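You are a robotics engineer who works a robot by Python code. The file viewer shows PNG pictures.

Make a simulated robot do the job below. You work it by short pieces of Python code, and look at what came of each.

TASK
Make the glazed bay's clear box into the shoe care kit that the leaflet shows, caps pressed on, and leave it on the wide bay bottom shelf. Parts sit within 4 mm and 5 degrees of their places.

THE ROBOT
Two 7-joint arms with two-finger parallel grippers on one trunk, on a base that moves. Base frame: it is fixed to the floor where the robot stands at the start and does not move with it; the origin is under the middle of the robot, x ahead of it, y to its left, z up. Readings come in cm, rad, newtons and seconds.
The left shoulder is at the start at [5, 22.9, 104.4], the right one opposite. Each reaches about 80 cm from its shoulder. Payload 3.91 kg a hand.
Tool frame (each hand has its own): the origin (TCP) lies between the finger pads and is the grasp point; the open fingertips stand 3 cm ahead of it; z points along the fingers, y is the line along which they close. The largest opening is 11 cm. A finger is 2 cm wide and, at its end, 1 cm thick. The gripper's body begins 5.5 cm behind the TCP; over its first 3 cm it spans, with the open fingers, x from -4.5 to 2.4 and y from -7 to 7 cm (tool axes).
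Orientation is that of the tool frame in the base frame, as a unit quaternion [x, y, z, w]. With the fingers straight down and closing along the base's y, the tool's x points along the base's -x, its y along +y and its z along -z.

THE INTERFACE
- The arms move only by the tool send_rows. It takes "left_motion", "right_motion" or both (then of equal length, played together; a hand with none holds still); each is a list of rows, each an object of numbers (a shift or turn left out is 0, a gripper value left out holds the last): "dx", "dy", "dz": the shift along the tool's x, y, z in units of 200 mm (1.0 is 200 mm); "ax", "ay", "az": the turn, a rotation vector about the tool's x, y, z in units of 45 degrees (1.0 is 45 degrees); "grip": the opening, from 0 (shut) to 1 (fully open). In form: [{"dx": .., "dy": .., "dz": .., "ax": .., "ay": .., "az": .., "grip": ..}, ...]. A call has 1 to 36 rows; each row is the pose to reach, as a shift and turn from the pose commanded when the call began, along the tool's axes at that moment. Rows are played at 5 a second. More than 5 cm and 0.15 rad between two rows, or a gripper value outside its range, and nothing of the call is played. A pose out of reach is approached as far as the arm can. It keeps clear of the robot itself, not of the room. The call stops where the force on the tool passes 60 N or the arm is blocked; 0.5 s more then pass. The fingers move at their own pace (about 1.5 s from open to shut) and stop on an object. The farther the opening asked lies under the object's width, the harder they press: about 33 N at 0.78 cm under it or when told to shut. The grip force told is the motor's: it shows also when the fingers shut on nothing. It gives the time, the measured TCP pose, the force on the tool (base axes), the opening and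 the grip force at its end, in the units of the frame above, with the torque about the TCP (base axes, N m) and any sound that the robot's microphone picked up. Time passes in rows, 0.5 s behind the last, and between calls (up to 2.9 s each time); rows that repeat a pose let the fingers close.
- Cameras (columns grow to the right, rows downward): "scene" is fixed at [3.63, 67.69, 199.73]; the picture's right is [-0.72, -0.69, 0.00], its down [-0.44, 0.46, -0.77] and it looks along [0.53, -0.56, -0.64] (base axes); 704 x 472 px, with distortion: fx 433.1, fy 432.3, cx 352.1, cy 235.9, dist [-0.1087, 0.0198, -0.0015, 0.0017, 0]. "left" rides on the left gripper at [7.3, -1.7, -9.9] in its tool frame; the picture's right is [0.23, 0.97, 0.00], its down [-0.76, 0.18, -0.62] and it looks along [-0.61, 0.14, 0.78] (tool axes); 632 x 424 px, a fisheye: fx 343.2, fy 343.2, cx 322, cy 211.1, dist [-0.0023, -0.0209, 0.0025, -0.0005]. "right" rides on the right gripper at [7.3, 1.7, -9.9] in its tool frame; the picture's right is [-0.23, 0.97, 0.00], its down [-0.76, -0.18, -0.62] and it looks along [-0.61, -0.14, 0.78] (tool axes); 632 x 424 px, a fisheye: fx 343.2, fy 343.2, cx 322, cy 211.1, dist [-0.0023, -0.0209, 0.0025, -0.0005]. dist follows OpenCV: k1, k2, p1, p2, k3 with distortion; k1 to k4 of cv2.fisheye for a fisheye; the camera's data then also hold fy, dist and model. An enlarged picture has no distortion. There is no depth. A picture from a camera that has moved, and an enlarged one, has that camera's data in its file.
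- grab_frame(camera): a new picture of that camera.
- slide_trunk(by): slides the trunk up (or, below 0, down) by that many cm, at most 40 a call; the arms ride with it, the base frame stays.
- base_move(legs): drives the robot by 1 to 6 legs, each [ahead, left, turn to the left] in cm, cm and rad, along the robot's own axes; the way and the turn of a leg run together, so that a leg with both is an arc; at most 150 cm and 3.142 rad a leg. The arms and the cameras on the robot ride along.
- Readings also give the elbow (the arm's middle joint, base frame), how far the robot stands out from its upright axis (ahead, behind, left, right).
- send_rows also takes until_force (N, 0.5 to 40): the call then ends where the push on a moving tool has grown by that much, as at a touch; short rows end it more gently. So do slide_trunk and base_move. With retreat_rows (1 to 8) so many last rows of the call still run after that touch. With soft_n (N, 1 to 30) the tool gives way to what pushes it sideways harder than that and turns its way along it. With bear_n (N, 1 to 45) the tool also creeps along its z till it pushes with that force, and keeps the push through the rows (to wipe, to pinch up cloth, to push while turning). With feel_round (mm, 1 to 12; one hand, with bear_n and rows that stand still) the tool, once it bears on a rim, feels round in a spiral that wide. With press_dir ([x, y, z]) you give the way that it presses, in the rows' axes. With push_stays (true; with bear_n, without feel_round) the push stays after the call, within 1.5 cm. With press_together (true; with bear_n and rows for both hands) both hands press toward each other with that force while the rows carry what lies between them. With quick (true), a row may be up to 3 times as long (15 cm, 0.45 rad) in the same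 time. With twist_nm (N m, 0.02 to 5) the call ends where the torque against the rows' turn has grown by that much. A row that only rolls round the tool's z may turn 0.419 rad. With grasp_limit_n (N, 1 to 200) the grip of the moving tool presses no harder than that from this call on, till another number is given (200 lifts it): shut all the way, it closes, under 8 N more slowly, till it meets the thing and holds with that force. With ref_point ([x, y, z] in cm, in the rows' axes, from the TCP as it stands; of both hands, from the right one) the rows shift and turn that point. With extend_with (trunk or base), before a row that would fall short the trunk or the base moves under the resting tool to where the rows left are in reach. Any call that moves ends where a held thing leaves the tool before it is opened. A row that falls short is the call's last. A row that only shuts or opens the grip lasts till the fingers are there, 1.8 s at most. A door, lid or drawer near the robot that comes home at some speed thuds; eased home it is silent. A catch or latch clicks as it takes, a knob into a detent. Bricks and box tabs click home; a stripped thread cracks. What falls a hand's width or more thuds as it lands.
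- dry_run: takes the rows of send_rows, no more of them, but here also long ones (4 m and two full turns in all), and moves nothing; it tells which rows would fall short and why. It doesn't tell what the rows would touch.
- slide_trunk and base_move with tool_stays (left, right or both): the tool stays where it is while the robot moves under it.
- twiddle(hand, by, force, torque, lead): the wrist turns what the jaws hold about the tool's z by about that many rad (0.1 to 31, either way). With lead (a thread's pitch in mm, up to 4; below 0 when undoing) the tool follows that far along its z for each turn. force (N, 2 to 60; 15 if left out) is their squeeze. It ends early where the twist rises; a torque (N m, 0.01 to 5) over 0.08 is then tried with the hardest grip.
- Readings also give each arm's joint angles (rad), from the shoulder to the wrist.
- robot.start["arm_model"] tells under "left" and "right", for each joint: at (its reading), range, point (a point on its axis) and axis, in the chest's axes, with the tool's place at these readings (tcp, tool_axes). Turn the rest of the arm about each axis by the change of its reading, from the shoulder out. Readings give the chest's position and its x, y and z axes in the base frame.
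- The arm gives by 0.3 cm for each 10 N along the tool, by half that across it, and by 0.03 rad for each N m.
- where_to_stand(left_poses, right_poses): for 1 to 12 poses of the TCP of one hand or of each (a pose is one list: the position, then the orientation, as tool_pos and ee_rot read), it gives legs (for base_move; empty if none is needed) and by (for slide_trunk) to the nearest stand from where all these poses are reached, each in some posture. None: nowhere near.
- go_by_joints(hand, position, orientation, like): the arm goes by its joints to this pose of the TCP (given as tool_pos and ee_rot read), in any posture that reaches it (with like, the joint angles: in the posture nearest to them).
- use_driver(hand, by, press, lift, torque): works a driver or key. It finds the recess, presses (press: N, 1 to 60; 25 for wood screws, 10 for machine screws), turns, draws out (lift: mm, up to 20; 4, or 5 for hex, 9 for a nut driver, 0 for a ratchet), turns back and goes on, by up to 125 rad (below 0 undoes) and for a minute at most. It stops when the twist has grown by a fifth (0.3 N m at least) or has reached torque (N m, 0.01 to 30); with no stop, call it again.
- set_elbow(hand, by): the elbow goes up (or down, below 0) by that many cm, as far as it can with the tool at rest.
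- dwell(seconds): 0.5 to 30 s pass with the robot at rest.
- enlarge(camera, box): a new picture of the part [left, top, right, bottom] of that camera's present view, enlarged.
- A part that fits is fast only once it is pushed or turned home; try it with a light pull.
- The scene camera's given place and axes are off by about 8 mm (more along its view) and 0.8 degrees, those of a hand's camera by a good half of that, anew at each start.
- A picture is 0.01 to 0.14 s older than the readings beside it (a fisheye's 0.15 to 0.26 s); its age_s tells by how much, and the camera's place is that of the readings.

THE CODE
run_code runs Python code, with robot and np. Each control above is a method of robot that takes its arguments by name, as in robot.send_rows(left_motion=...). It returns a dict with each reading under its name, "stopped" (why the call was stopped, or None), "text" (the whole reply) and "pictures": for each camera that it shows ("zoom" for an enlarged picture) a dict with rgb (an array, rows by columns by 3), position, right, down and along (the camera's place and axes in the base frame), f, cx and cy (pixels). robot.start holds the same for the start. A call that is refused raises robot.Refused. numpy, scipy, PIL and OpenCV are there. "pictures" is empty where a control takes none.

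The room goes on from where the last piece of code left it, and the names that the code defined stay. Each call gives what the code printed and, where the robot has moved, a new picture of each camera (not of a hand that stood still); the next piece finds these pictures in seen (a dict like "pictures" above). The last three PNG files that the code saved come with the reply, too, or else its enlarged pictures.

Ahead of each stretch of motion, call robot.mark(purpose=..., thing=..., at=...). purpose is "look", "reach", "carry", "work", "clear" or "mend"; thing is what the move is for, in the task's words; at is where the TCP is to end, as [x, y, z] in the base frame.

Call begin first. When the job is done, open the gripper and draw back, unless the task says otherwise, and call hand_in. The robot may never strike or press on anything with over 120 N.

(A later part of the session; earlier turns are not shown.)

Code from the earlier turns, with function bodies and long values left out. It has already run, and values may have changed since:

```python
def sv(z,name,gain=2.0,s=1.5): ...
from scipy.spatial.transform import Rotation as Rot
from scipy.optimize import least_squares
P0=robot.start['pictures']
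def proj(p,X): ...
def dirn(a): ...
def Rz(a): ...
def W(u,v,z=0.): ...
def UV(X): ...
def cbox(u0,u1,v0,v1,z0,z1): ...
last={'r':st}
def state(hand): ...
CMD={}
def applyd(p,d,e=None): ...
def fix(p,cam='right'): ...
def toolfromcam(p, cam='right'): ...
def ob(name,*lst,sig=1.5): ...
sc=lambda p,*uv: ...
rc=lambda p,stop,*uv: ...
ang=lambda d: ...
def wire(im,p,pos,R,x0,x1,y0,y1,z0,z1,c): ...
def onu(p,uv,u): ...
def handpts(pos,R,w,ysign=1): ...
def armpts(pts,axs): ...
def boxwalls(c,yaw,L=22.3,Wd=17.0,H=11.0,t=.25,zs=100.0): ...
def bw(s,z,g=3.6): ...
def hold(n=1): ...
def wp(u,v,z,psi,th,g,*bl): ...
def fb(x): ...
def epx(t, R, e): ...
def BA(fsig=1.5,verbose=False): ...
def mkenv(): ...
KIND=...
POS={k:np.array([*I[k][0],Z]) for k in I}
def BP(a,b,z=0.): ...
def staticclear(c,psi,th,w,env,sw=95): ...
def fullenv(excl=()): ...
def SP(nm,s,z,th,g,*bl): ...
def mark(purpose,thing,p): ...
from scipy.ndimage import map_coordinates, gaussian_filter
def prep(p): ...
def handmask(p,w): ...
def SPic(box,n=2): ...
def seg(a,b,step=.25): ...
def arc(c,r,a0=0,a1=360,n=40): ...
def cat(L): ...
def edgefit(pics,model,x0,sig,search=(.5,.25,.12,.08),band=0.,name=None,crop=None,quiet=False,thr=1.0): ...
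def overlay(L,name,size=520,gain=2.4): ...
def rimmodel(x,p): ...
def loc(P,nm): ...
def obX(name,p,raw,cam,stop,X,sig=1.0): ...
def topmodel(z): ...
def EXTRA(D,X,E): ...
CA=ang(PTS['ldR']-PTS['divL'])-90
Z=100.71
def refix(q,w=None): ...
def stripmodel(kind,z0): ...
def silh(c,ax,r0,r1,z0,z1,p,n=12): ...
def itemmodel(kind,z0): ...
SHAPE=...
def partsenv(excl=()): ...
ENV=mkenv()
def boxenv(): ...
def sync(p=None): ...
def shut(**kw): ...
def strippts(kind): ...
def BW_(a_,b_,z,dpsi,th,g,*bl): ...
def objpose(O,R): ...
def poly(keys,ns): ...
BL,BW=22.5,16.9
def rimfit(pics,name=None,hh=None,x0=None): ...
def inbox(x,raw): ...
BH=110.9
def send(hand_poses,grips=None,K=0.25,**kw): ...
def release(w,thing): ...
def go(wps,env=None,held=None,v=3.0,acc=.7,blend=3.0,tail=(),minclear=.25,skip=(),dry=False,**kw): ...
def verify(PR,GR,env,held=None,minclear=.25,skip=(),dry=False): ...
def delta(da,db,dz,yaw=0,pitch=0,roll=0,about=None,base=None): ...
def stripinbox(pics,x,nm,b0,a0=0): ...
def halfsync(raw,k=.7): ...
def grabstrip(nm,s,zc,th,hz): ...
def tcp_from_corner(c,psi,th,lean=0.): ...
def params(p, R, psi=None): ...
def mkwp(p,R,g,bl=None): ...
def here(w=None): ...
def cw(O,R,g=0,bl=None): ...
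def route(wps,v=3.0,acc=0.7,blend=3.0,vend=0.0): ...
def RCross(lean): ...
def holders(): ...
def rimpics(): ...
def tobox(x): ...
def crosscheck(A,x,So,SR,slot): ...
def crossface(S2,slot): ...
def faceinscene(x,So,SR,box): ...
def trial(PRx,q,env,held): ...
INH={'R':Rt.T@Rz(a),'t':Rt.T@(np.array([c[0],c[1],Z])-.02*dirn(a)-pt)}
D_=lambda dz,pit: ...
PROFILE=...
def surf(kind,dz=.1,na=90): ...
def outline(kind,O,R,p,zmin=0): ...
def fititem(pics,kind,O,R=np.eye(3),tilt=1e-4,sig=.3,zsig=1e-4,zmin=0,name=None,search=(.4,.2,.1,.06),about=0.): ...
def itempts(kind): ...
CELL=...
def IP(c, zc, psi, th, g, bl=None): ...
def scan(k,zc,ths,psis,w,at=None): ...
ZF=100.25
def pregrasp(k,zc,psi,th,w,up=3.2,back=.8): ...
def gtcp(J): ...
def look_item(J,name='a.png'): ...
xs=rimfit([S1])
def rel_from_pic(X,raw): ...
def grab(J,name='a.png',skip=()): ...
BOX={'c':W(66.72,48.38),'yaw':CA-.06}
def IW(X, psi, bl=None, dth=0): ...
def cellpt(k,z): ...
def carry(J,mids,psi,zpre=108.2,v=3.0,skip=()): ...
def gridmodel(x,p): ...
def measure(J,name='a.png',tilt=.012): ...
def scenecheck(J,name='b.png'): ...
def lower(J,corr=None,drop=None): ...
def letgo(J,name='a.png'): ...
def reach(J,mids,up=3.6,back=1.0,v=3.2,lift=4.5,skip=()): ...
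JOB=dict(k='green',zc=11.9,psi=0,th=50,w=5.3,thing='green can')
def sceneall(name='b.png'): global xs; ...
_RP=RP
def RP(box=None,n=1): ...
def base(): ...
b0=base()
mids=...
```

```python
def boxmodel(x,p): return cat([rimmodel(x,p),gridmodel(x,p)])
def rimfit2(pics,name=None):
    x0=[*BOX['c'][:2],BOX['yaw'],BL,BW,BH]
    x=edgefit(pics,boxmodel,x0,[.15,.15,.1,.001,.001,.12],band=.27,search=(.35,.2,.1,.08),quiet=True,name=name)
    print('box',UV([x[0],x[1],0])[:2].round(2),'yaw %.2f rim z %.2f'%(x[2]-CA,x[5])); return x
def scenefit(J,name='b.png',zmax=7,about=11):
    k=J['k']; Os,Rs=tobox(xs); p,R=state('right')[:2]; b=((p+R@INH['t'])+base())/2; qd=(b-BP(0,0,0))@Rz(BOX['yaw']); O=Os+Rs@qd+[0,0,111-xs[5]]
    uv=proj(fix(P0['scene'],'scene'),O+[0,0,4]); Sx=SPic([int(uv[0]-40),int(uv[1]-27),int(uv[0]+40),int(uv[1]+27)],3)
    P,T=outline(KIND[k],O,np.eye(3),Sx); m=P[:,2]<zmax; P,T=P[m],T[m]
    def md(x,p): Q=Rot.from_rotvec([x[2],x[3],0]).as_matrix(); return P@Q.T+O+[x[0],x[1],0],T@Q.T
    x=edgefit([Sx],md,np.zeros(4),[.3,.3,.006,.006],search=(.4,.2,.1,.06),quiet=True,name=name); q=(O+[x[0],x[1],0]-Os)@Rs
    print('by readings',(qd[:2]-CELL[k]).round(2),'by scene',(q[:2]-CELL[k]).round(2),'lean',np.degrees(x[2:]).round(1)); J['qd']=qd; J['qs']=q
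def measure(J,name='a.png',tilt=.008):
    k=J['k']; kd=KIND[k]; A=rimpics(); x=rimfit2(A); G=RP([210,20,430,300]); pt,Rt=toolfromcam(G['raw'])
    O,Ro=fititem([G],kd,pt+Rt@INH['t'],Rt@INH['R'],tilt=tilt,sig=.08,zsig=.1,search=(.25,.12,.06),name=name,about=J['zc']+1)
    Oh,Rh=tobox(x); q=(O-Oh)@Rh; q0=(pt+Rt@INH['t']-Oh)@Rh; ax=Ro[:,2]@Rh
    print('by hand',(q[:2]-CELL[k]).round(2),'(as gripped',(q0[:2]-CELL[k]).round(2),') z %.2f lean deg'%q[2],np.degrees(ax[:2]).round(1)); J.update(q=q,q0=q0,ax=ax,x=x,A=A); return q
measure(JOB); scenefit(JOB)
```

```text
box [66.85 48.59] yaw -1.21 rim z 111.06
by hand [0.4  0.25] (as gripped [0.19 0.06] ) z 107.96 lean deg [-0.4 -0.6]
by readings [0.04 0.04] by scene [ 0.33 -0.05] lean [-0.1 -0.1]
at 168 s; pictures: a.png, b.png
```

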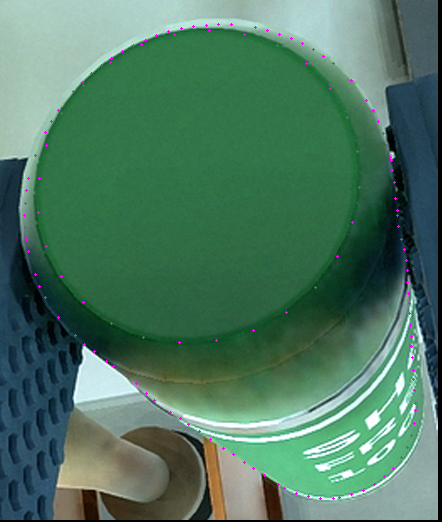

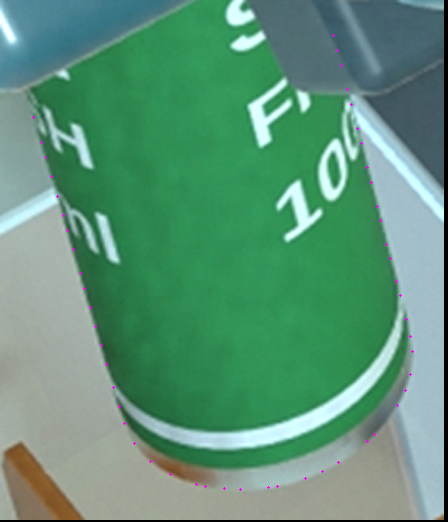

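```python
import inspect
def edgefit(pics,model,x0,sig,search=(.5,.25,.12,.08),band=0.,name=None,crop=None,quiet=False,thr=1.0):
    x=np.array(x0,float); x0=x.copy(); sig=np.array(sig,float)
    for srch in search:
        data=[]
        for p in pics:
            P,T=model(x,p); uv=np.atleast_2d(proj(p,P)); t=np.atleast_2d(proj(p,P+.02*T))-uv; t/=np.linalg.norm(t,axis=1)[:,None]+1e-9; nn=np.c_[-t[:,1],t[:,0]]
            depth=(P-p['position'])@p['along']; sc_=p['f']/np.maximum(depth,1); Hh,Ww=p['rgb'].shape[:2]; im=prep(p)
            ok=(depth>1)&(uv[:,0]>4)&(uv[:,0]<Ww-5)&(uv[:,1]>4)&(uv[:,1]<Hh-5)
            if 'mask' in p: ok&=~p['mask'][np.clip(uv[:,1],0,Hh-1).astype(int),np.clip(uv[:,0],0,Ww-1).astype(int)]
            if 'hide' in p and band: ok&=~p['hide'](P)
            o=np.linspace(-1,1,41)[None]*np.maximum(srch*sc_,2.0)[:,None]
            def grad(o):
                def smp(oo): return np.mean([np.stack([map_coordinates(im[...,c],[uv[:,1:2]+oo*nn[:,1:2]+k*t[:,1:2],uv[:,0:1]+oo*nn[:,0:1]+k*t[:,0:1]],order=1,mode='nearest') for c in range(3)],-1) for k in(-2,0,2)],0)
                return np.linalg.norm(smp(o+.8)-smp(o-.8),axis=-1)
            if band:
                hb=np.abs(((np.atleast_2d(proj(p,P+band/2*np.cross(T,[0,0,1])))-uv)*nn).sum(1))[:,None]; G=np.sqrt(grad(o-hb)*grad(o+hb))
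            else: G=grad(o)
            Gw=G*np.exp(-.5*(np.linspace(-1,1,41)/.9)**2); i=Gw.argmax(1); i=np.clip(i,1,39); k=np.arange(len(i))
            a,b,c=G[k,i-1],G[k,i],G[k,i+1]; fr=np.clip(.5*(a-c)/(a-2*b+c-1e-9),-1,1); off=o[k,i]+fr*(o[:,1]-o[:,0])
            ok&=(b>thr*2.5)&(i>1)&(i<39); data.append((p,ok,uv+off[:,None]*nn,nn,sc_,np.minimum(1,b/10)**.5))
        def f(x): return np.concatenate([(((np.atleast_2d(proj(p,model(x,p)[0]))-tg)*nn).sum(1)/np.maximum(.5,sc_*srch/6)*w)[ok] for p,ok,tg,nn,sc_,w in data]+[np.tile((x-x0)/sig*.2,400)])
        s=least_squares(f,x,loss='cauchy',f_scale=1.0,x_scale=sig); x=s.x
    if not quiet: print('fit',x.round(3),'n',[int(d[1].sum()) for d in data])
    if name: overlay([(d[0],model(x,d[0])[0][d[1]],None) for d in data if d[1].any()],name,size=420)
    return x
def occluder(p,extra=()):
    """hides model points that lie behind a round part"""
    cs=[(c,max(s[0] for s in SHAPE[KIND[k]]) if KIND[k]!='brush' else 1.1,SHAPE[KIND[k]][-1][2]) for k,c in POS.items()]+list(extra); o=p['position']
    def hide(P):
        m=np.zeros(len(P),bool)
        for t in np.linspace(0,.75,40):
            Q=P+(o-P)*t
            for c,r_,Hh in cs: m|=(np.hypot(*(Q-c)[:,:2].T)<r_+.3)&(Q[:,2]>c[2])&(Q[:,2]<c[2]+Hh+.2)
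        return m
    return hide
def rimfit2(pics,name=None,extra=()):
    for p in pics: p['hide']=occluder(p,extra)
    x=edgefit(pics,boxmodel,[*BOX['c'][:2],BOX['yaw'],BL,BW,BH],[.2,.2,.2,.001,.001,.15],band=.27,search=(.35,.2,.1,.08),quiet=True,name=name)
    print('box',UV([x[0],x[1],0])[:2].round(2),'yaw %.2f rim z %.2f'%(x[2]-CA,x[5])); return x
def measure(J,name='a.png',tilt=.012):
    k=J['k']; kd=KIND[k]; A=rimpics(); G=RP([210,20,430,300]); pt,Rt=toolfromcam(G['raw']); x=rimfit2(A,extra=[(pt+Rt@INH['t'],SHAPE[kd][0][0],SHAPE[kd][-1][2])])
    O,Ro=fititem([G],kd,pt+Rt@INH['t'],Rt@INH['R'],tilt=tilt,sig=.12,zsig=.1,search=(.25,.12,.06),name=name,about=J['zc']+1)
    Oh,Rh=tobox(x); q=(O-Oh)@Rh; q0=(pt+Rt@INH['t']-Oh)@Rh; ax=Ro[:,2]@Rh
    print('by hand',(q[:2]-CELL[k]).round(2),'(as gripped',(q0[:2]-CELL[k]).round(2),') z %.2f lean deg'%q[2],np.degrees(ax[:2]).round(1)); J.update(q=q,q0=q0,ax=ax,x=x,A=A); return q
def letgo(J,name='a.png'):
    k=J['k']; release(J['w'],J['thing']); POS[k]=BP(*CELL[k],ZF); A=rimpics(); x=rimfit2(A); G=RP([210,20,430,300]); Oh,Rh=tobox(x)
    O,Ro=fititem([G],KIND[k],Oh+Rh@[*CELL[k],ZF],name=name); q=(O-Oh)@Rh; print(k,'stands off its place by',(q[:2]-CELL[k]).round(2)); POS[k]=BP(q[0],q[1],ZF); return q
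measure(JOB,None)
if lower(JOB,(-.22,-.02)): letgo(JOB)
```

```text
box [66.74 48.48] yaw -0.06 rim z 110.94
by hand [0.38 0.16] (as gripped [0.18 0.  ] ) z 108.13 lean deg [-0.5 -0.5]
plan n 24 err 0.00 sw 125 jmin 0.46@3 [(0.43, 'finger', 'wR', 23), (1.12, 'wrist', 'upper', 0), (1.82, 'cam', 'upper', 0), (1.87, 'finger', 'brush11', 23), (2.16, 'body', 'cream0', 23), (2.37, 'fore', 'upper', 0)]
t 172.7 corner [ 75.03  42.58 112.03] off [-0.01  0.02  0.59] [ 0.   0.  -0.3] F [-0.3, 0.0, -0.1] T [-0.02, -0.05, -0.02] w 3.88 g 32.8 sw 126 chest z 125.07
  >> stopped in row 23 (right hand): the force on the tool changed by as much as was asked; the commanded pose now lies on the row's line, as far along as the tool got
base z by readings 100.26
t 173.2 corner [ 75.03  42.58 112.02] off [ 0.    0.   -0.01] [0. 0. 0.] F [-0.4, -0.5, 0.9] T [0.02, 0.01, 0.01] w 5.26 g 0.1 sw 126 chest z 125.08
box [66.59 48.47] yaw -0.14 rim z 110.93
green stands off its place by [-0.03 -0.07]
at 173 s; pictures: scene, right, a.png
```

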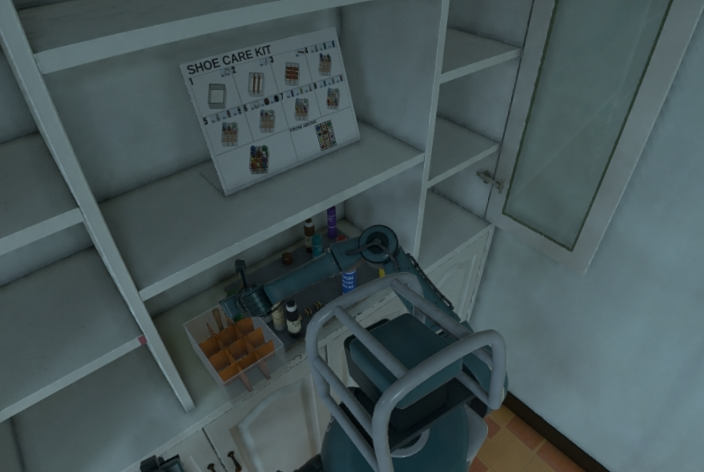

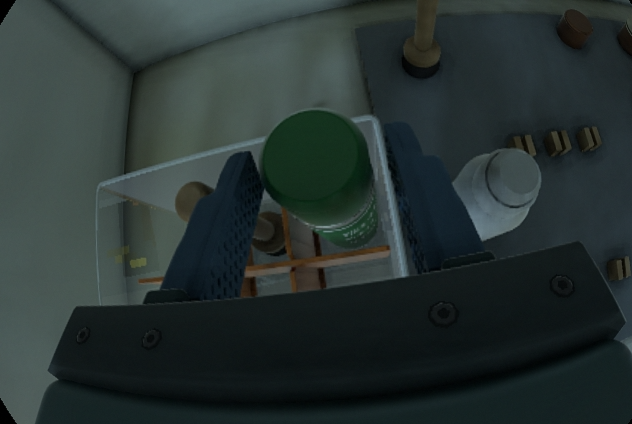

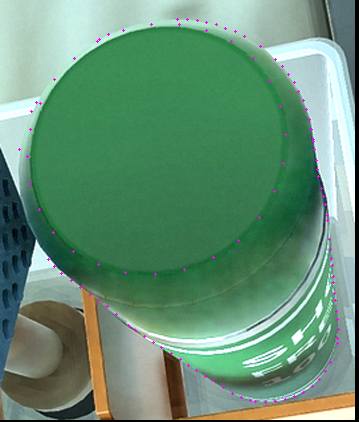

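```python
JOB=dict(k='blue',zc=11.9,psi=0,th=50,w=5.3,thing='blue can')
reach(JOB,[wp(68,28,117.3,0,50,5.3,6)],lift=5.0)
def scenepos(k,S1,zmin=8):
    Os,Rs=tobox(xs); O,_=fititem([S1],KIND[k],Os+Rs@[*CELL[k],ZF+111-xs[5]],zmin=zmin,search=(.3,.15,.08)); print(k,'by scene off',(((O-Os)@Rs)[:2]-CELL[k]).round(2))
S1=sceneall(); scenepos('green',S1); scenepos('brush1',S1)
```

```text
plan n 20 err 0.00 sw 100 jmin 0.20@3 [(0.46, 'finger', 'blue0', 17), (0.53, 'finger', 'green0', 0), (1.19, 'finger', 'wR', 0), (1.24, 'finger', 'brush11', 0), (2.05, 'finger', 'white1', 0), (2.24, 'finger', 'white2', 0)]
t 177.5 corner [ 64.3   10.15 116.06] off [ 0.08 -0.16 -0.14] [-0.2  0.3  0. ] F [-0.4, -0.2, 0.8] T [0.01, 0.02, 0.01] w 5.26 g 0.0 sw 95 chest z 124.86
blue seen at [ 64.86  10.42 100.71] moved from map [-0.23  0.1   0.  ] pic-cmd [ 0.13 -0.05  0.01]
box [66.77 48.23] yaw -0.05 rim z 110.92
green by scene off [-0.07 -0.07]
brush1 by scene off [-0.05  0.01]
at 178 s; pictures: scene, right, a.png, b.png
```

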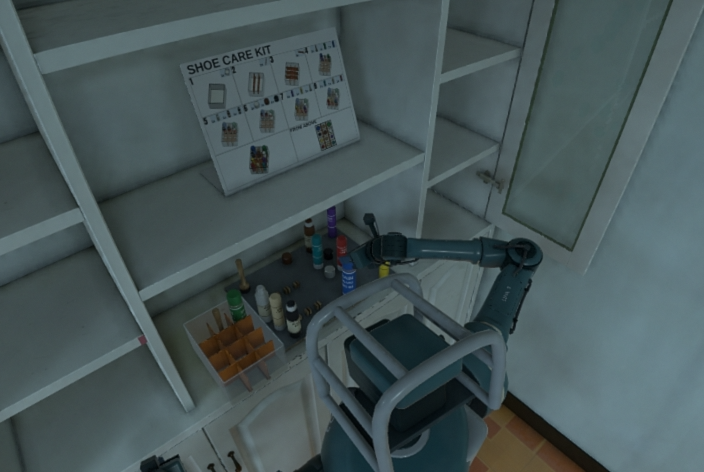

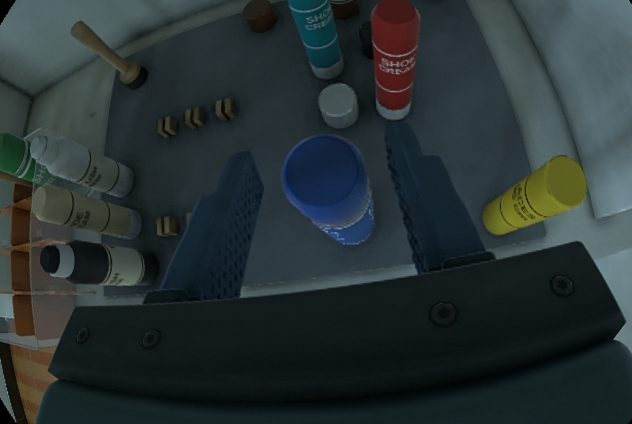

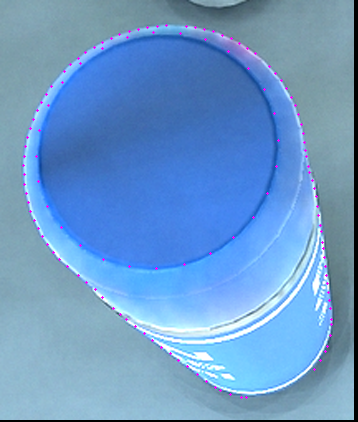

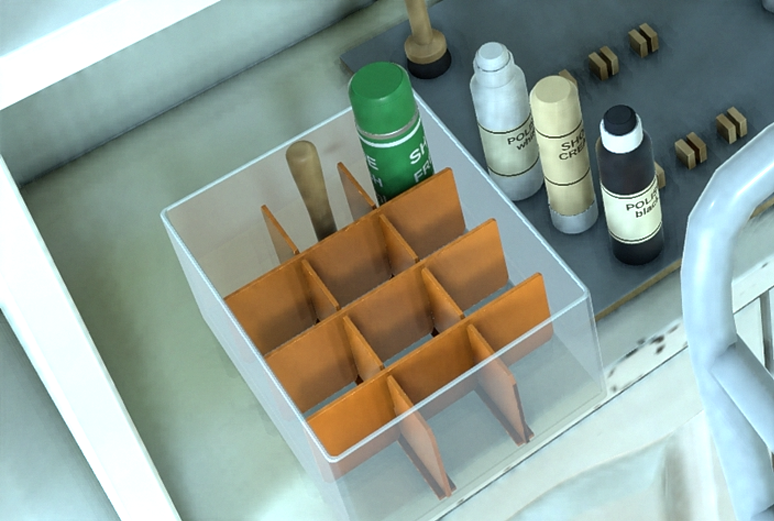

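```python
HELD=grab(JOB)
print(last['r']['right_width'], last['r']['right_grip_force'])
```

```text
plan n 6 err 0.00 sw 98 jmin 0.38@4 [(0.47, 'finger', 'blue0', 0), (4.77, 'body', 'blue0', 5)]
t 179.9 corner [ 64.77  10.57 112.69] off [-0.1   0.09  0.09] [-0.3  0.3  0.1] F [-0.6, 0.3, -0.1] T [0.0, 0.04, 0.0] w 3.9 g 32.8 sw 98 chest z 124.86
in hand: axis off centre -0.05, behind corner -0.00, base below corner 11.97
3.9 32.8
at 180 s; pictures: scene, right, a.png
```

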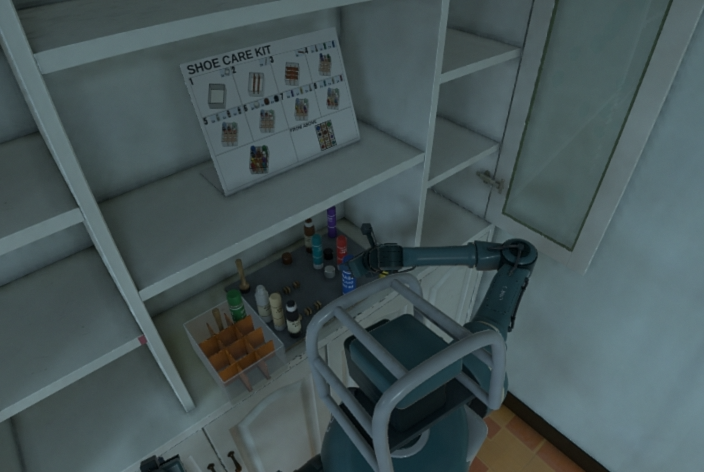

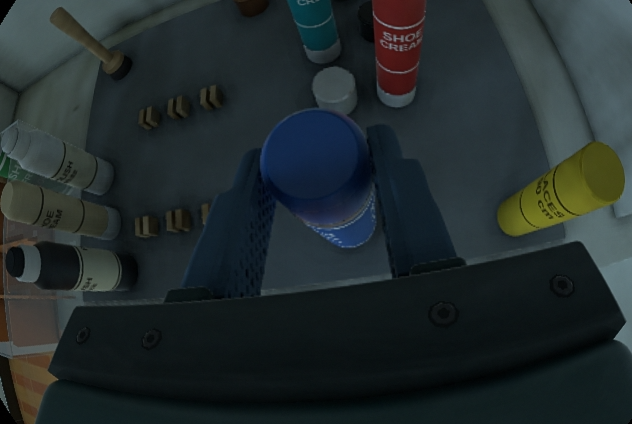

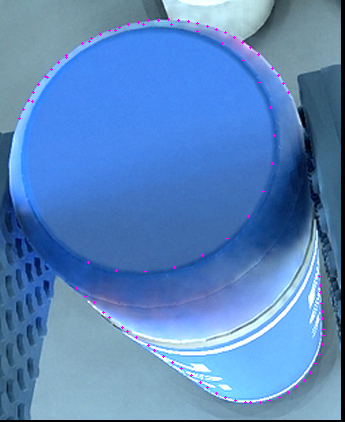

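```python
b0=base(); mids=[IW(b0+[0,0,3],0,2),IW(W(58,14,110),0,4),IW(W(57.8,33,112.2),0,3),IW(W(58.5,48,112.2),0,3),IW(BP(-3,3.8,108.7),0,2.5),IW(BP(4,4.8,108.5),0,3)]
carry(JOB,mids,0,v=3.2); measure(JOB); scenefit(JOB)
```

```text
plan n 30 err 0.00 sw 123 jmin 0.18@4 [(0.52, 'held', 'wL', 29), (0.63, 'held', 'C3', 27), (0.66, 'wrist', 'upper', 29), (0.83, 'held', 'L1', 25), (0.85, 'held', 'wB', 29), (0.94, 'held', 'C2', 24)]
t 186.3 corner [ 75.    54.27 120.23] off [0.02 0.07 0.06] [0.1 0.1 0.5] F [0.2, -0.8, -1.3] T [-0.02, 0.03, -0.02] w 3.9 g 33.2 sw 122 chest z 124.9
box [66.65 48.51] yaw 0.00 rim z 110.86
by hand [-0.01 -0.23] (as gripped [-0.03 -0.22] ) z 108.25 lean deg [-0.3 -0. ]
by readings [-0.    0.07] by scene [0.1  0.03] lean [ 0.1 -0. ]
at 186 s; pictures: scene, right, a.png, b.png
```

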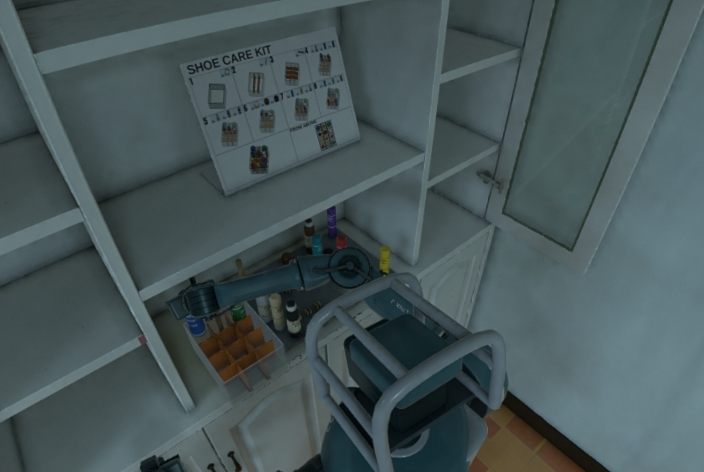

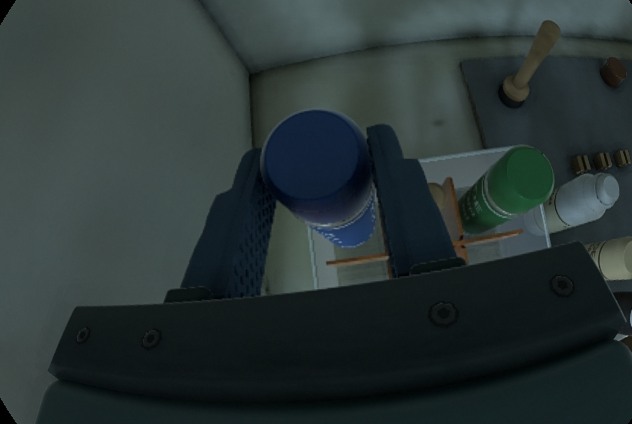

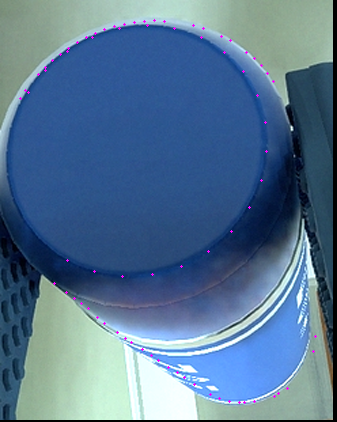

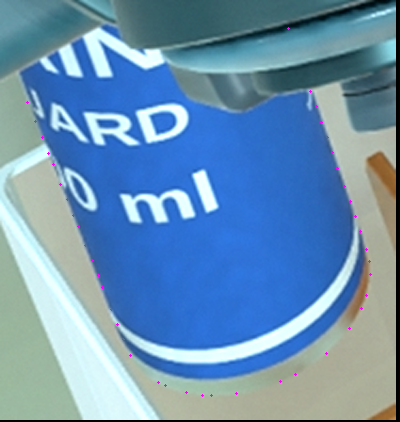

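```python
if lower(JOB,(-0.02,0.04)): letgo(JOB)
```

```text
plan n 24 err 0.00 sw 123 jmin 0.19@2 [(0.6, 'finger', 'wL', 23), (0.94, 'wrist', 'upper', 0), (1.57, 'cam', 'upper', 0), (2.0, 'finger', 'brush11', 14), (2.19, 'fore', 'upper', 0), (2.42, 'flange', 'upper', 0)]
t 191.5 corner [ 74.97  54.26 112.21] off [-0.01  0.01  0.6 ] [ 0.1 -0.1  0.4] F [0.1, -0.2, -0.5] T [-0.01, -0.01, 0.05] w 3.9 g 32.7 sw 123 chest z 124.89
  >> stopped in row 23 (right hand): the force on the tool changed by as much as was asked; the commanded pose now lies on the row's line, as far along as the tool got
base z by readings 100.23
t 192.1 corner [ 74.97  54.26 112.21] off [0. 0. 0.] [0. 0. 0.] F [0.5, -0.9, -0.1] T [-0.01, 0.01, 0.02] w 5.28 g 0.0 sw 123 chest z 124.9
box [66.6  48.39] yaw -0.01 rim z 110.92
blue stands off its place by [0.04 0.14]
at 192 s; pictures: scene, right, a.png
```

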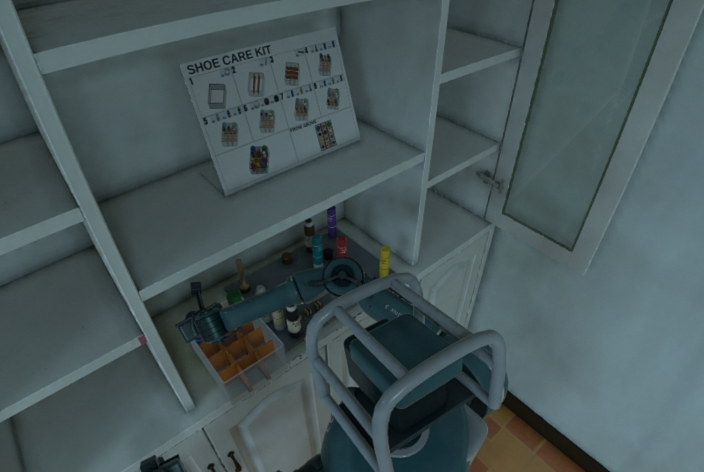

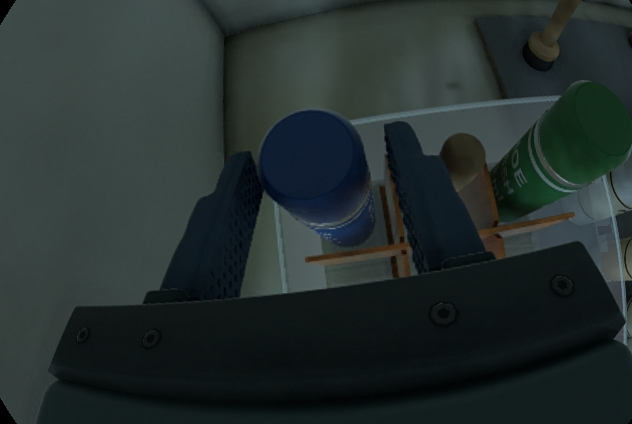

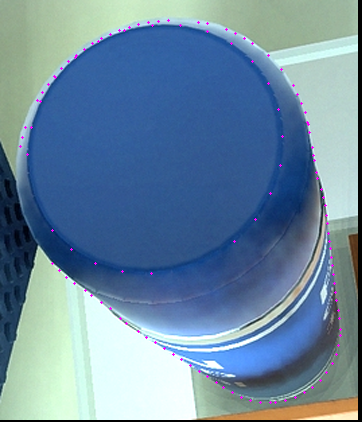

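```python
print('pick'); scan('white',11.35,[45,50,55,60,65],[-30,-20,-10,0,10,20],4.4)
print('place'); scan('white',11.35,[45,50,55,60,65],[-30,-20,-10,0,10,20],4.2,at=cellpt('white',ZF))
print('high'); scan('white',11.35,[50,55,60,65,70],[-30,-20,-10,0,10,20],2.7,at=W(70,39,111.6))
print('high2'); scan('white',11.35,[50,55,60,65,70],[-30,-20,-10,0,10,20],2.7,at=W(73.3,35.2,111.6))
print(ENV)
```

```text
pick
45: -30 0.24 fing/cream0 | -20 0.68 fing/cream0 | -10 1.01 fing/cream0 | 0 1.32 fing/cream0 | 10 1.66 body/black2 | 20 1.72 body/black2 | 
50: -30 -0.01 fing/cream0 | -20 0.39 fing/cream0 | -10 0.67 fing/cream0 | 0 0.97 fing/cream0 | 10 0.88 body/black2 | 20 0.96 body/black2 | 
55: -30 -0.16 fing/cream0 | -20 0.11 fing/cream0 | -10 0.33 fing/cream0 | 0 0.57 body/black2 | 10 0.12 body/black2 | 20 0.22 body/black2 | 
60: -30 -0.31 fing/cream0 | -20 -0.15 fing/cream0 | -10 -0.0 fing/cream0 | 0 0.27 fing/cream0 | 10 -0.41 body/black2 | 20 -0.41 body/black2 | 
65: -30 -0.56 fing/cream0 | -20 -0.37 fing/cream0 | -10 -0.18 fing/cream0 | 0 -0.05 fing/cream0 | 10 -0.5 body/black1 | 20 -0.5 body/black1 | 
place
45: -30 0.6 fing/wR | -20 0.6 fing/wR | -10 0.6 fing/wR | 0 0.6 fing/wR | 10 0.6 fing/wR | 20 0.6 fing/wR | 
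50: -30 0.6 fing/wR | -20 0.6 fing/wR | -10 0.6 fing/wR | 0 0.6 fing/wR | 10 0.6 fing/wR | 20 0.6 fing/wR | 
55: -30 0.6 fing/wR | -20 0.6 fing/wR | -10 0.6 fing/wR | 0 0.6 fing/wR | 10 0.6 fing/wR | 20 0.6 fing/wR | 
60: -30 0.6 fing/wR | -20 0.6 fing/wR | -10 0.6 fing/wR | 0 0.6 fing/wR | 10 0.6 fing/wR | 20 0.6 fing/wR | 
65: -30 0.6 fing/wR | -20 0.6 fing/wR | -10 0.6 fing/wR | 0 0.6 fing/wR | 10 0.6 fing/wR | 20 0.6 fing/wR | 
high
50: -30 -1.36 cam/upper | -20 -1.36 cam/upper | -10 -1.36 cam/upper | 0 -1.36 cam/upper | 10 -1.36 cam/upper | 20 -1.36 cam/upper | 
55: -30 -0.87 cam/upper | -20 -0.87 cam/upper | -10 -0.87 cam/upper | 0 -0.87 cam/upper | 10 -0.87 cam/upper | 20 -0.87 cam/upper | 
60: -30 -0.27 cam/upper | -20 -0.27 cam/upper | -10 -0.27 cam/upper | 0 -0.27 cam/upper | 10 -0.27 cam/upper | 20 -0.27 cam/upper | 
65: -30 0.45 cam/upper | -20 0.47 cam/upper | -10 0.48 cam/upper | 0 0.46 cam/upper | 10 0.45 cam/upper | 20 0.45 cam/upper | 
70: -30 1.42 cam/upper | -20 1.57 cam/upper | -10 1.62 cam/upper | 0 1.55 cam/upper | 10 1.4 cam/upper | 20 1.28 cam/upper | 
high2
50: -30 -1.36 cam/upper | -20 -1.36 cam/upper | -10 -1.36 cam/upper | 0 -1.36 cam/upper | 10 -1.36 cam/upper | 20 -1.36 cam/upper | 
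55: -30 -0.87 cam/upper | -20 -0.87 cam/upper | -10 -0.87 cam/upper | 0 -0.87 cam/upper | 10 -0.87 cam/upper | 20 -0.87 cam/upper | 
60: -30 -0.27 cam/upper | -20 -0.27 cam/upper | -10 -0.27 cam/upper | 0 -0.27 cam/upper | 10 -0.27 cam/upper | 20 -0.27 cam/upper | 
65: -30 0.45 cam/upper | -20 0.45 cam/upper | -10 0.45 cam/upper | 0 0.45 cam/upper | 10 0.45 cam/upper | 20 0.45 cam/upper | 
70: -30 1.28 cam/upper | -20 1.28 cam/upper | -10 1.28 cam/upper | 0 1.28 cam/upper | 10 1.28 cam/upper | 20 1.28 cam/upper | 
{'shelf': ('b', array([79.421, 18.717, 50.   ]), array([[ 0.994,  0.106,  0.   ],
       [-0.106,  0.994, -0.   ],
       [-0.   ,  0.   ,  1.   ]]), array([19.5, 83. , 50. ])), 'upper': ('b', array([ 81.162,  16.647, 140.9  ]), array([[ 0.994,  0.106,  0.   ],
       [-0.106,  0.994, -0.   ],
       [-0.   ,  0.   ,  1.   ]]), array([17.55 , 39.075,  1.2  ])), 'divL': ('b', array([ 85.415,  56.696, 160.   ]), array([[ 0.994,  0.106,  0.   ],
       [-0.106,  0.994, -0.   ],
       [-0.   ,  0.   ,  1.   ]]), array([17.55,  1.2 , 60.  ])), 'divR': ('b', array([ 76.908, -23.403, 160.   ]), array([[ 0.994,  0.106,  0.   ],
       [-0.106,  0.994, -0.   ],
       [-0.   ,  0.   ,  1.   ]]), array([17.55,  1.2 , 60.  ])), 'back': ('b', array([100.462,  17.991, 110.   ]), array([[ 0.994,  0.106,  0.   ],
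       [-0.106,  0.994, -0.   ],
       [-0.   ,  0.   ,  1.   ]]), array([  1.5,  81.5, 110. ])), 'lshelf': ('b', array([ 87.834,  79.468, 131.5  ]), array([[ 0.994,  0.106,  0.   ],
       [-0.106,  0.994, -0.   ],
       [-0.   ,  0.   ,  1.   ]]), array([17.55, 21.7 ,  1.5 ])), 'mat': ('b', array([ 77.999,   7.791, 100.375]), array([[ 0.994,  0.106,  0.   ],
       [-0.106,  0.994, -0.   ],
       [-0.   ,  0.   ,  1.   ]]), array([15.96 , 22.885,  0.375])), 'holders': ('b', array([ 74.698,  16.855, 101.385]), array([[ 0.994,  0.106,  0.   ],
       [-0.106,  0.994, -0.   ],
       [-0.   ,  0.   ,  1.   ]]), array([6.5  , 4.65 , 0.675]))}
at 192 s; pictures: none, as the robot has not moved
```

```python
JOB=dict(k='white',zc=11.5,psi=0,th=51,w=4.2,thing='white polish bottle')
reach(JOB,[wp(72.6,42,117.2,0,51,4.2,3)],up=3.4,back=.8,lift=4.8)
```

```text
plan n 15 err 0.00 sw 120 jmin 0.20@2 [(0.57, 'finger', 'blue0', 0), (1.15, 'finger', 'green0', 11), (1.33, 'finger', 'brush11', 0), (1.38, 'finger', 'wL', 0), (1.59, 'finger', 'white2', 12), (2.44, 'finger', 'white1', 13)]
t 195.4 corner [ 72.56  35.16 115.57] off [-0.04 -0.01 -0.04] [-0.   0.2 -0.3] F [0.1, -0.5, -0.6] T [-0.01, -0.02, -0.02] w 4.15 g 0.1 sw 120 chest z 124.95
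white seen at [ 73.35  35.15 100.71] moved from map [ 0.09 -0.03 -0.  ] pic-cmd [-0.01 -0.08 -0.04]
at 195 s; pictures: scene, right, a.png
```

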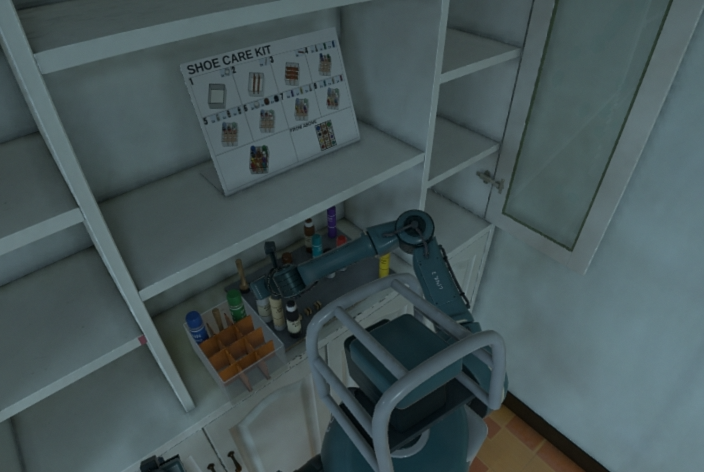

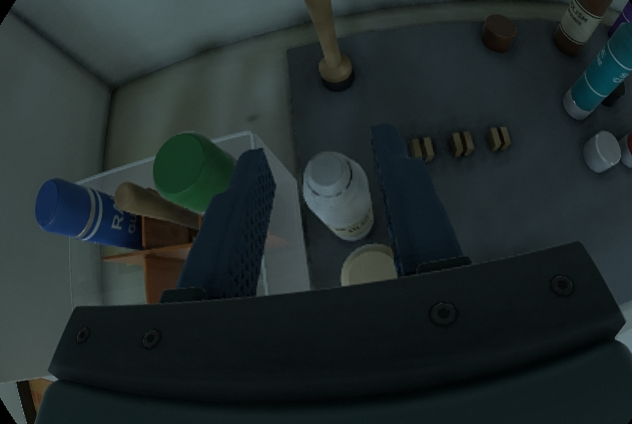

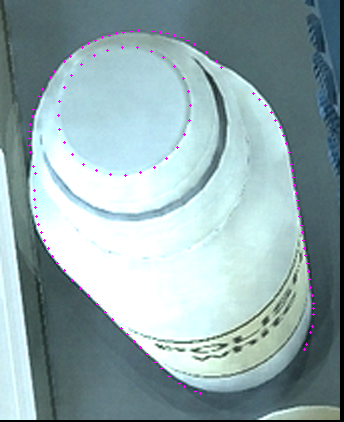

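```python
HELD=grab(JOB)
```

```text
plan n 6 err 0.00 sw 119 jmin 0.49@3 [(0.43, 'finger', 'white0', 5), (0.74, 'finger', 'white1', 3), (1.03, 'finger', 'white2', 2), (1.06, 'finger', 'cream0', 5), (1.17, 'body', 'black2', 5), (1.75, 'body', 'black1', 5)]
t 197.6 corner [ 73.46  35.26 112.14] off [-0.04  0.03 -0.09] [-0.1  0.1 -0.3] F [-0.3, -0.1, -0.1] T [-0.04, -0.02, -0.02] w 2.48 g 33.3 sw 119 chest z 124.95
in hand: axis off centre -0.05, behind corner 0.17, base below corner 11.50
at 198 s; pictures: scene, right, a.png
```

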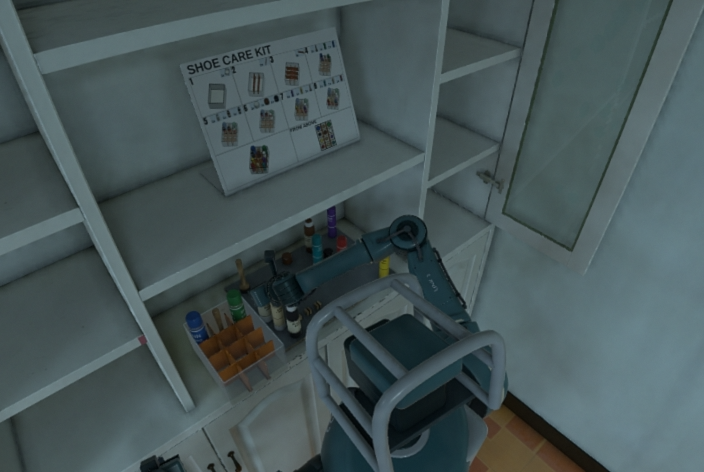

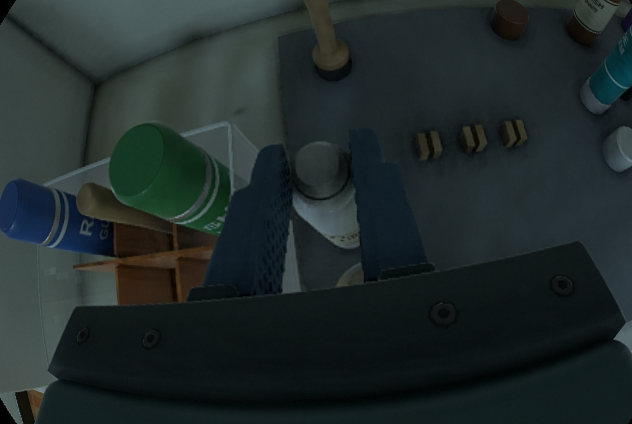

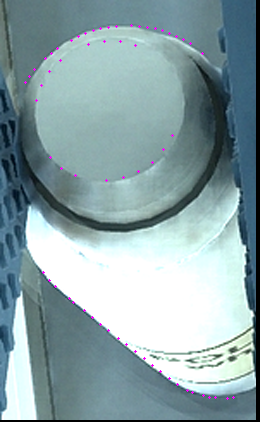

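```python
def trycarry(J,mids,psi,zpre=108.2,v=3.0,skip=()):
    k=J['k']; return go([here(0)]+mids+[IW(cellpt(k,zpre),psi)],fullenv((k,)),HELD,skip=[('held','mat'),('held','shelf'),*skip],v=v,dry=True)
b0=base()
for dth in (17,20):
  for zz in (111.6,111.8):
    s=11.5*np.sin(np.radians(dth))
    mids=[IW(b0+[0,0,5],0,3),IW(W(72.9-s,35.9,zz),0,1.5,dth),IW(W(69.4-s,42.6,zz),0,1.5,dth)]
    print(dth,zz); trycarry(JOB,mids,0,v=2.5)
```

```text
17 111.6
plan n 19 err 0.00 sw 120 jmin 0.50@3 [(0.6, 'held', 'wR', 10), (1.08, 'held', 'C3', 18), (1.1, 'held', 'cream0', 5), (1.11, 'finger', 'cream0', 0), (1.12, 'cam', 'upper', 7), (1.15, 'held', 'C2', 18)]
17 111.8
plan n 20 err 0.00 sw 120 jmin 0.50@3 [(0.72, 'held', 'wR', 15), (0.96, 'cam', 'upper', 7), (1.08, 'held', 'C3', 19), (1.1, 'finger', 'cream0', 0), (1.11, 'held', 'cream0', 6), (1.15, 'held', 'C2', 19)]
20 111.6
plan n 20 err 0.00 sw 119 jmin 0.45@5 [(0.67, 'held', 'wR', 10), (0.97, 'held', 'cream0', 6), (1.08, 'held', 'C3', 19), (1.11, 'finger', 'cream0', 0), (1.15, 'held', 'C2', 19), (1.2, 'held', 'green0', 10)]
20 111.8
plan n 20 err 0.00 sw 119 jmin 0.46@5 [(0.72, 'held', 'wR', 15), (1.0, 'held', 'cream0', 6), (1.08, 'held', 'C3', 19), (1.11, 'finger', 'cream0', 0), (1.15, 'held', 'C2', 19), (1.2, 'held', 'green0', 10)]
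at 198 s; pictures: none, as the robot has not moved
```

```python
dth=18; zz=111.8; s=11.5*np.sin(np.radians(dth))
mids=[IW(b0+[0,0,5],0,3),IW(W(72.9-s,35.9,zz),0,1.5,dth),IW(W(69.4-s,42.6,zz),0,1.5,dth)]
carry(JOB,mids,0,v=2.5); measure(JOB); scenefit(JOB)
```

```text
plan n 20 err 0.00 sw 120 jmin 0.50@3 [(0.72, 'held', 'wR', 15), (1.07, 'held', 'cream0', 6), (1.08, 'held', 'C3', 19), (1.1, 'finger', 'cream0', 0), (1.15, 'held', 'C2', 19), (1.19, 'held', 'green0', 10)]
t 201.9 corner [ 69.51  42.57 119.46] off [-0.12 -0.01 -0.23] [-0.   0.  -0.4] F [-0.6, -0.2, -0.2] T [-0.01, 0.0, 0.01] w 2.48 g 33.0 sw 120 chest z 125.02
box [66.67 48.3 ] yaw -0.04 rim z 110.92
by hand [0.07 0.22] (as gripped [-0.03  0.03] ) z 108.06 lean deg [-0.6 -0.6]
by readings [-0.08 -0.02] by scene [0.16 0.05] lean [ 0.1 -0. ]
at 202 s; pictures: scene, right, a.png, b.png
```

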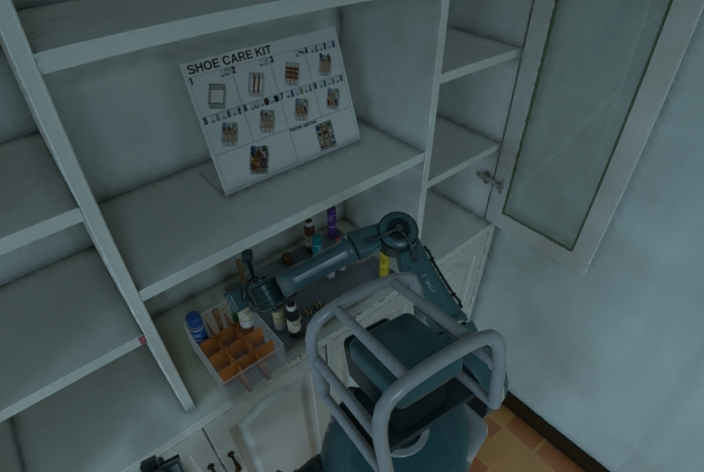

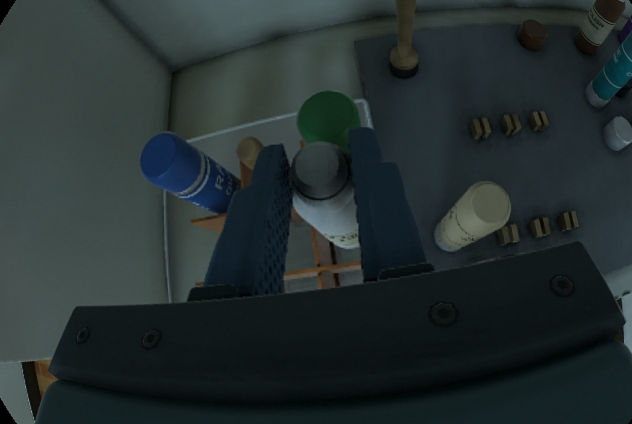

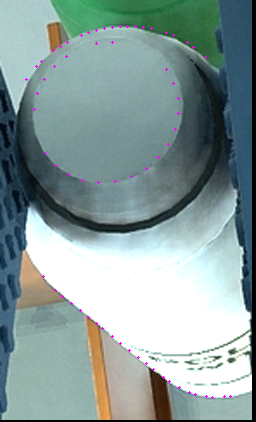

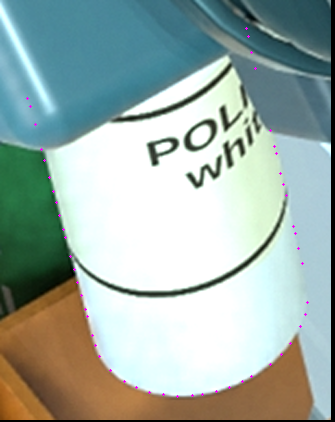

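```python
if lower(JOB,(-0.02,-0.04)): letgo(JOB)
```

```text
plan n 24 err 0.00 sw 120 jmin 0.56@3 [(0.31, 'finger', 'wR', 23), (2.21, 'cam', 'upper', 0), (2.25, 'finger', 'green0', 12), (2.97, 'body', 'wR', 23), (3.62, 'finger', 'L2', 23), (3.9, 'body', 'black2', 23)]
t 207.2 corner [ 69.51  42.54 111.56] off [-0.09  0.    0.37] [-0.  -0.2 -0.3] F [-0.3, -0.2, 0.9] T [0.0, -0.04, -0.05] w 2.48 g 33.3 sw 120 chest z 125.05
  >> stopped in row 24 (right hand): the force on the tool changed by as much as was asked; the commanded pose now lies on the row's line, as far along as the tool got
base z by readings 100.06
t 207.7 corner [ 69.51  42.53 111.55] off [ 0.   -0.01 -0.01] [0. 0. 0.] F [0.9, -0.7, -0.6] T [-0.03, -0.02, -0.04] w 4.19 g 0.1 sw 120 chest z 125.05
box [66.56 48.29] yaw -0.08 rim z 111.08
white stands off its place by [0.1  0.04]
at 208 s; pictures: scene, right, a.png
```

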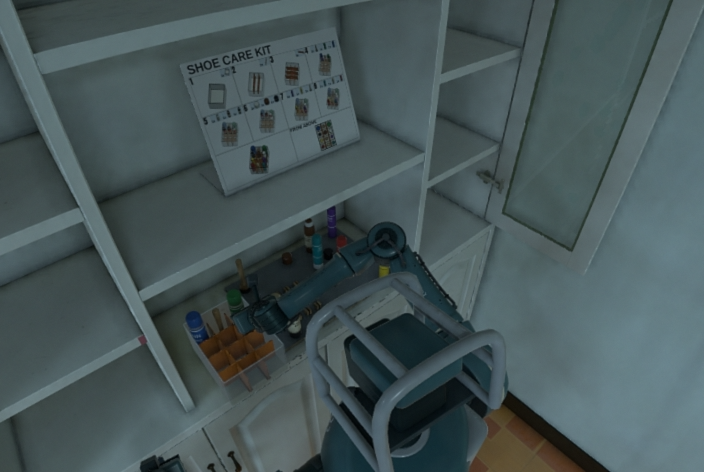

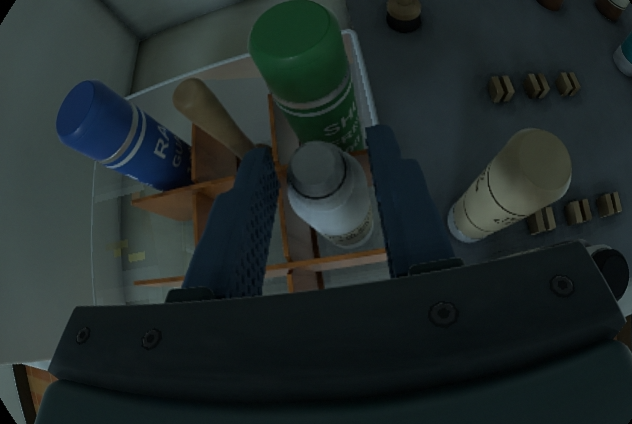

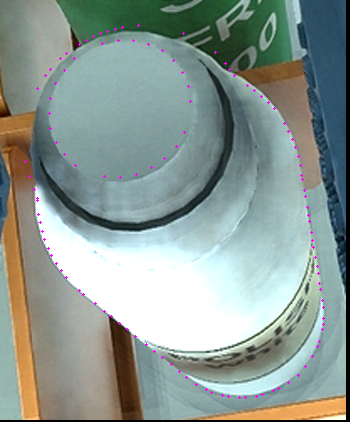

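```python
print('pick'); scan('brown',11.5,[45,50,55,60,65],[-30,-20,-10,0,10,20],4.2)
print('place'); scan('brown',11.5,[45,50,55,60,65],[-30,-20,-10,0,10,20],4.2,at=cellpt('brown',ZF))
```

```text
pick
45: -30 1.81 body/teal0 | -20 1.81 body/teal0 | -10 1.81 body/teal0 | 0 1.81 body/teal0 | 10 2.2 body/teal0 | 20 2.98 fing/teal0 | 
50: -30 1.05 body/teal0 | -20 1.05 body/teal0 | -10 1.05 body/teal0 | 0 1.05 body/teal0 | 10 1.71 body/teal0 | 20 2.57 fing/teal0 | 
55: -30 0.27 body/teal0 | -20 0.27 body/teal0 | -10 0.27 body/teal0 | 0 0.27 body/teal0 | 10 1.46 body/teal0 | 20 1.93 body/teal0 | 
60: -30 -0.53 body/teal0 | -20 -0.53 body/teal0 | -10 -0.53 body/teal0 | 0 -0.12 body/teal0 | 10 1.24 body/teal0 | 20 1.24 body/teal0 | 
65: -30 -1.27 body/teal0 | -20 -1.34 body/teal0 | -10 -1.21 body/teal0 | 0 -0.21 body/teal0 | 10 0.27 body/red0 | 20 0.27 body/red0 | 
place
45: -30 1.0 fing/white1 | -20 1.02 fing/white1 | -10 0.94 fing/white0 | 0 0.88 fing/white0 | 10 1.01 fing/white0 | 20 0.79 fing/white2 | 
50: -30 1.12 fing/white1 | -20 1.07 fing/white1 | -10 0.94 fing/white0 | 0 0.88 fing/white0 | 10 1.01 fing/white0 | 20 0.78 fing/white2 | 
55: -30 1.24 fing/white1 | -20 1.14 fing/white1 | -10 0.94 fing/white0 | 0 0.88 fing/white0 | 10 1.0 fing/white0 | 20 0.67 fing/white1 | 
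60: -30 1.37 fing/white1 | -20 1.18 fing/white0 | -10 0.94 fing/white0 | 0 0.88 fing/white0 | 10 0.98 fing/white0 | 20 0.57 fing/white1 | 
65: -30 1.49 fing/white1 | -20 1.18 fing/white0 | -10 0.94 fing/white0 | 0 0.88 fing/white0 | 10 0.97 fing/white0 | 20 0.53 fing/white1 | 
at 208 s; pictures: none, as the robot has not moved
```

```python
JOB=dict(k='brown',zc=11.5,psi=0,th=49,w=4.4,thing='brown polish bottle')
reach(JOB,[wp(72,33,117.0,0,50,4.4,4),wp(83,13,116.6,0,49,4.4,4)],up=3.5,back=.8,lift=5.0,v=3.6)
```

```text
plan n 21 err 0.00 sw 106 jmin 0.51@3 [(0.33, 'finger', 'white0', 0), (0.65, 'finger', 'white1', 0), (0.73, 'finger', 'wR', 0), (0.95, 'finger', 'white2', 0), (1.81, 'finger', 'brown2', 18), (2.56, 'finger', 'brown1', 19)]
t 212.2 corner [ 88.31   7.13 115.75] off [ 0.03 -0.08  0.05] [-0.   0.4  0.4] F [0.0, -0.9, -0.1] T [-0.02, 0.04, 0.0] w 4.36 g 0.1 sw 104 chest z 125.25
brown seen at [ 89.04   7.42 100.71] moved from map [ 0.09  0.23 -0.  ] pic-cmd [ 0.27 -0.02 -0.1 ]
at 212 s; pictures: scene, right, a.png
```

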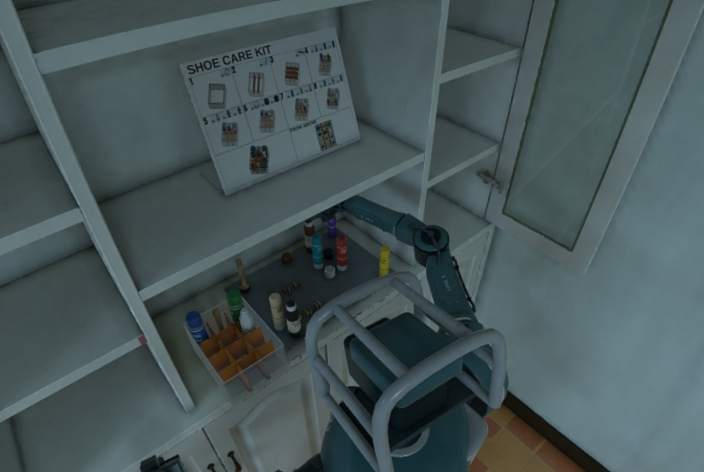

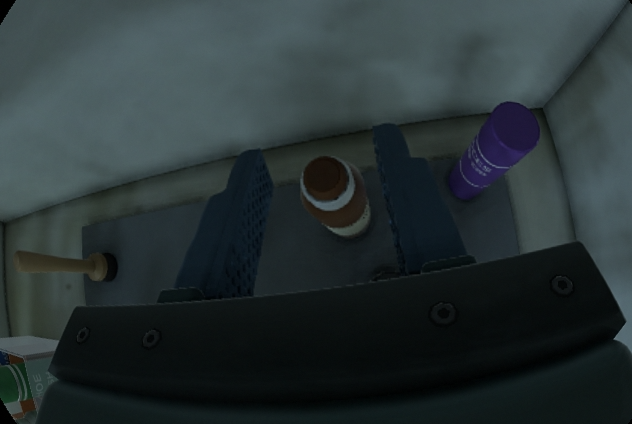

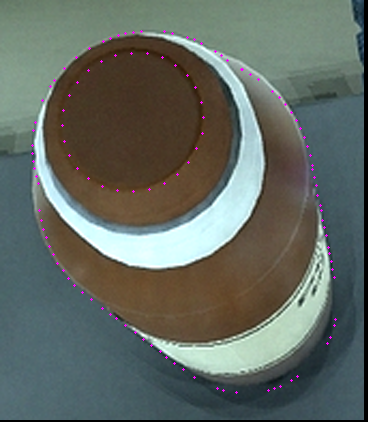

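```python
print(PROFILE['bottle'])
B=JOB['pic']
O,_=fititem([B],'bottle',JOB['seen']+W(.2,0,0),name='a.png',search=(.15,.1,.06,.04)); print(UV(O))
```

```text
[(0, 1.65), (0.2, 1.81), (10.3, 1.81), (10.9, 1.65), (11.3, 1.32), (12.7, 1.32), (12.71, 1.0), (13.3, 1.0), (13.55, 0.78)]
[ 89.223   7.496 100.71 ]
at 212 s; pictures: a.png
```

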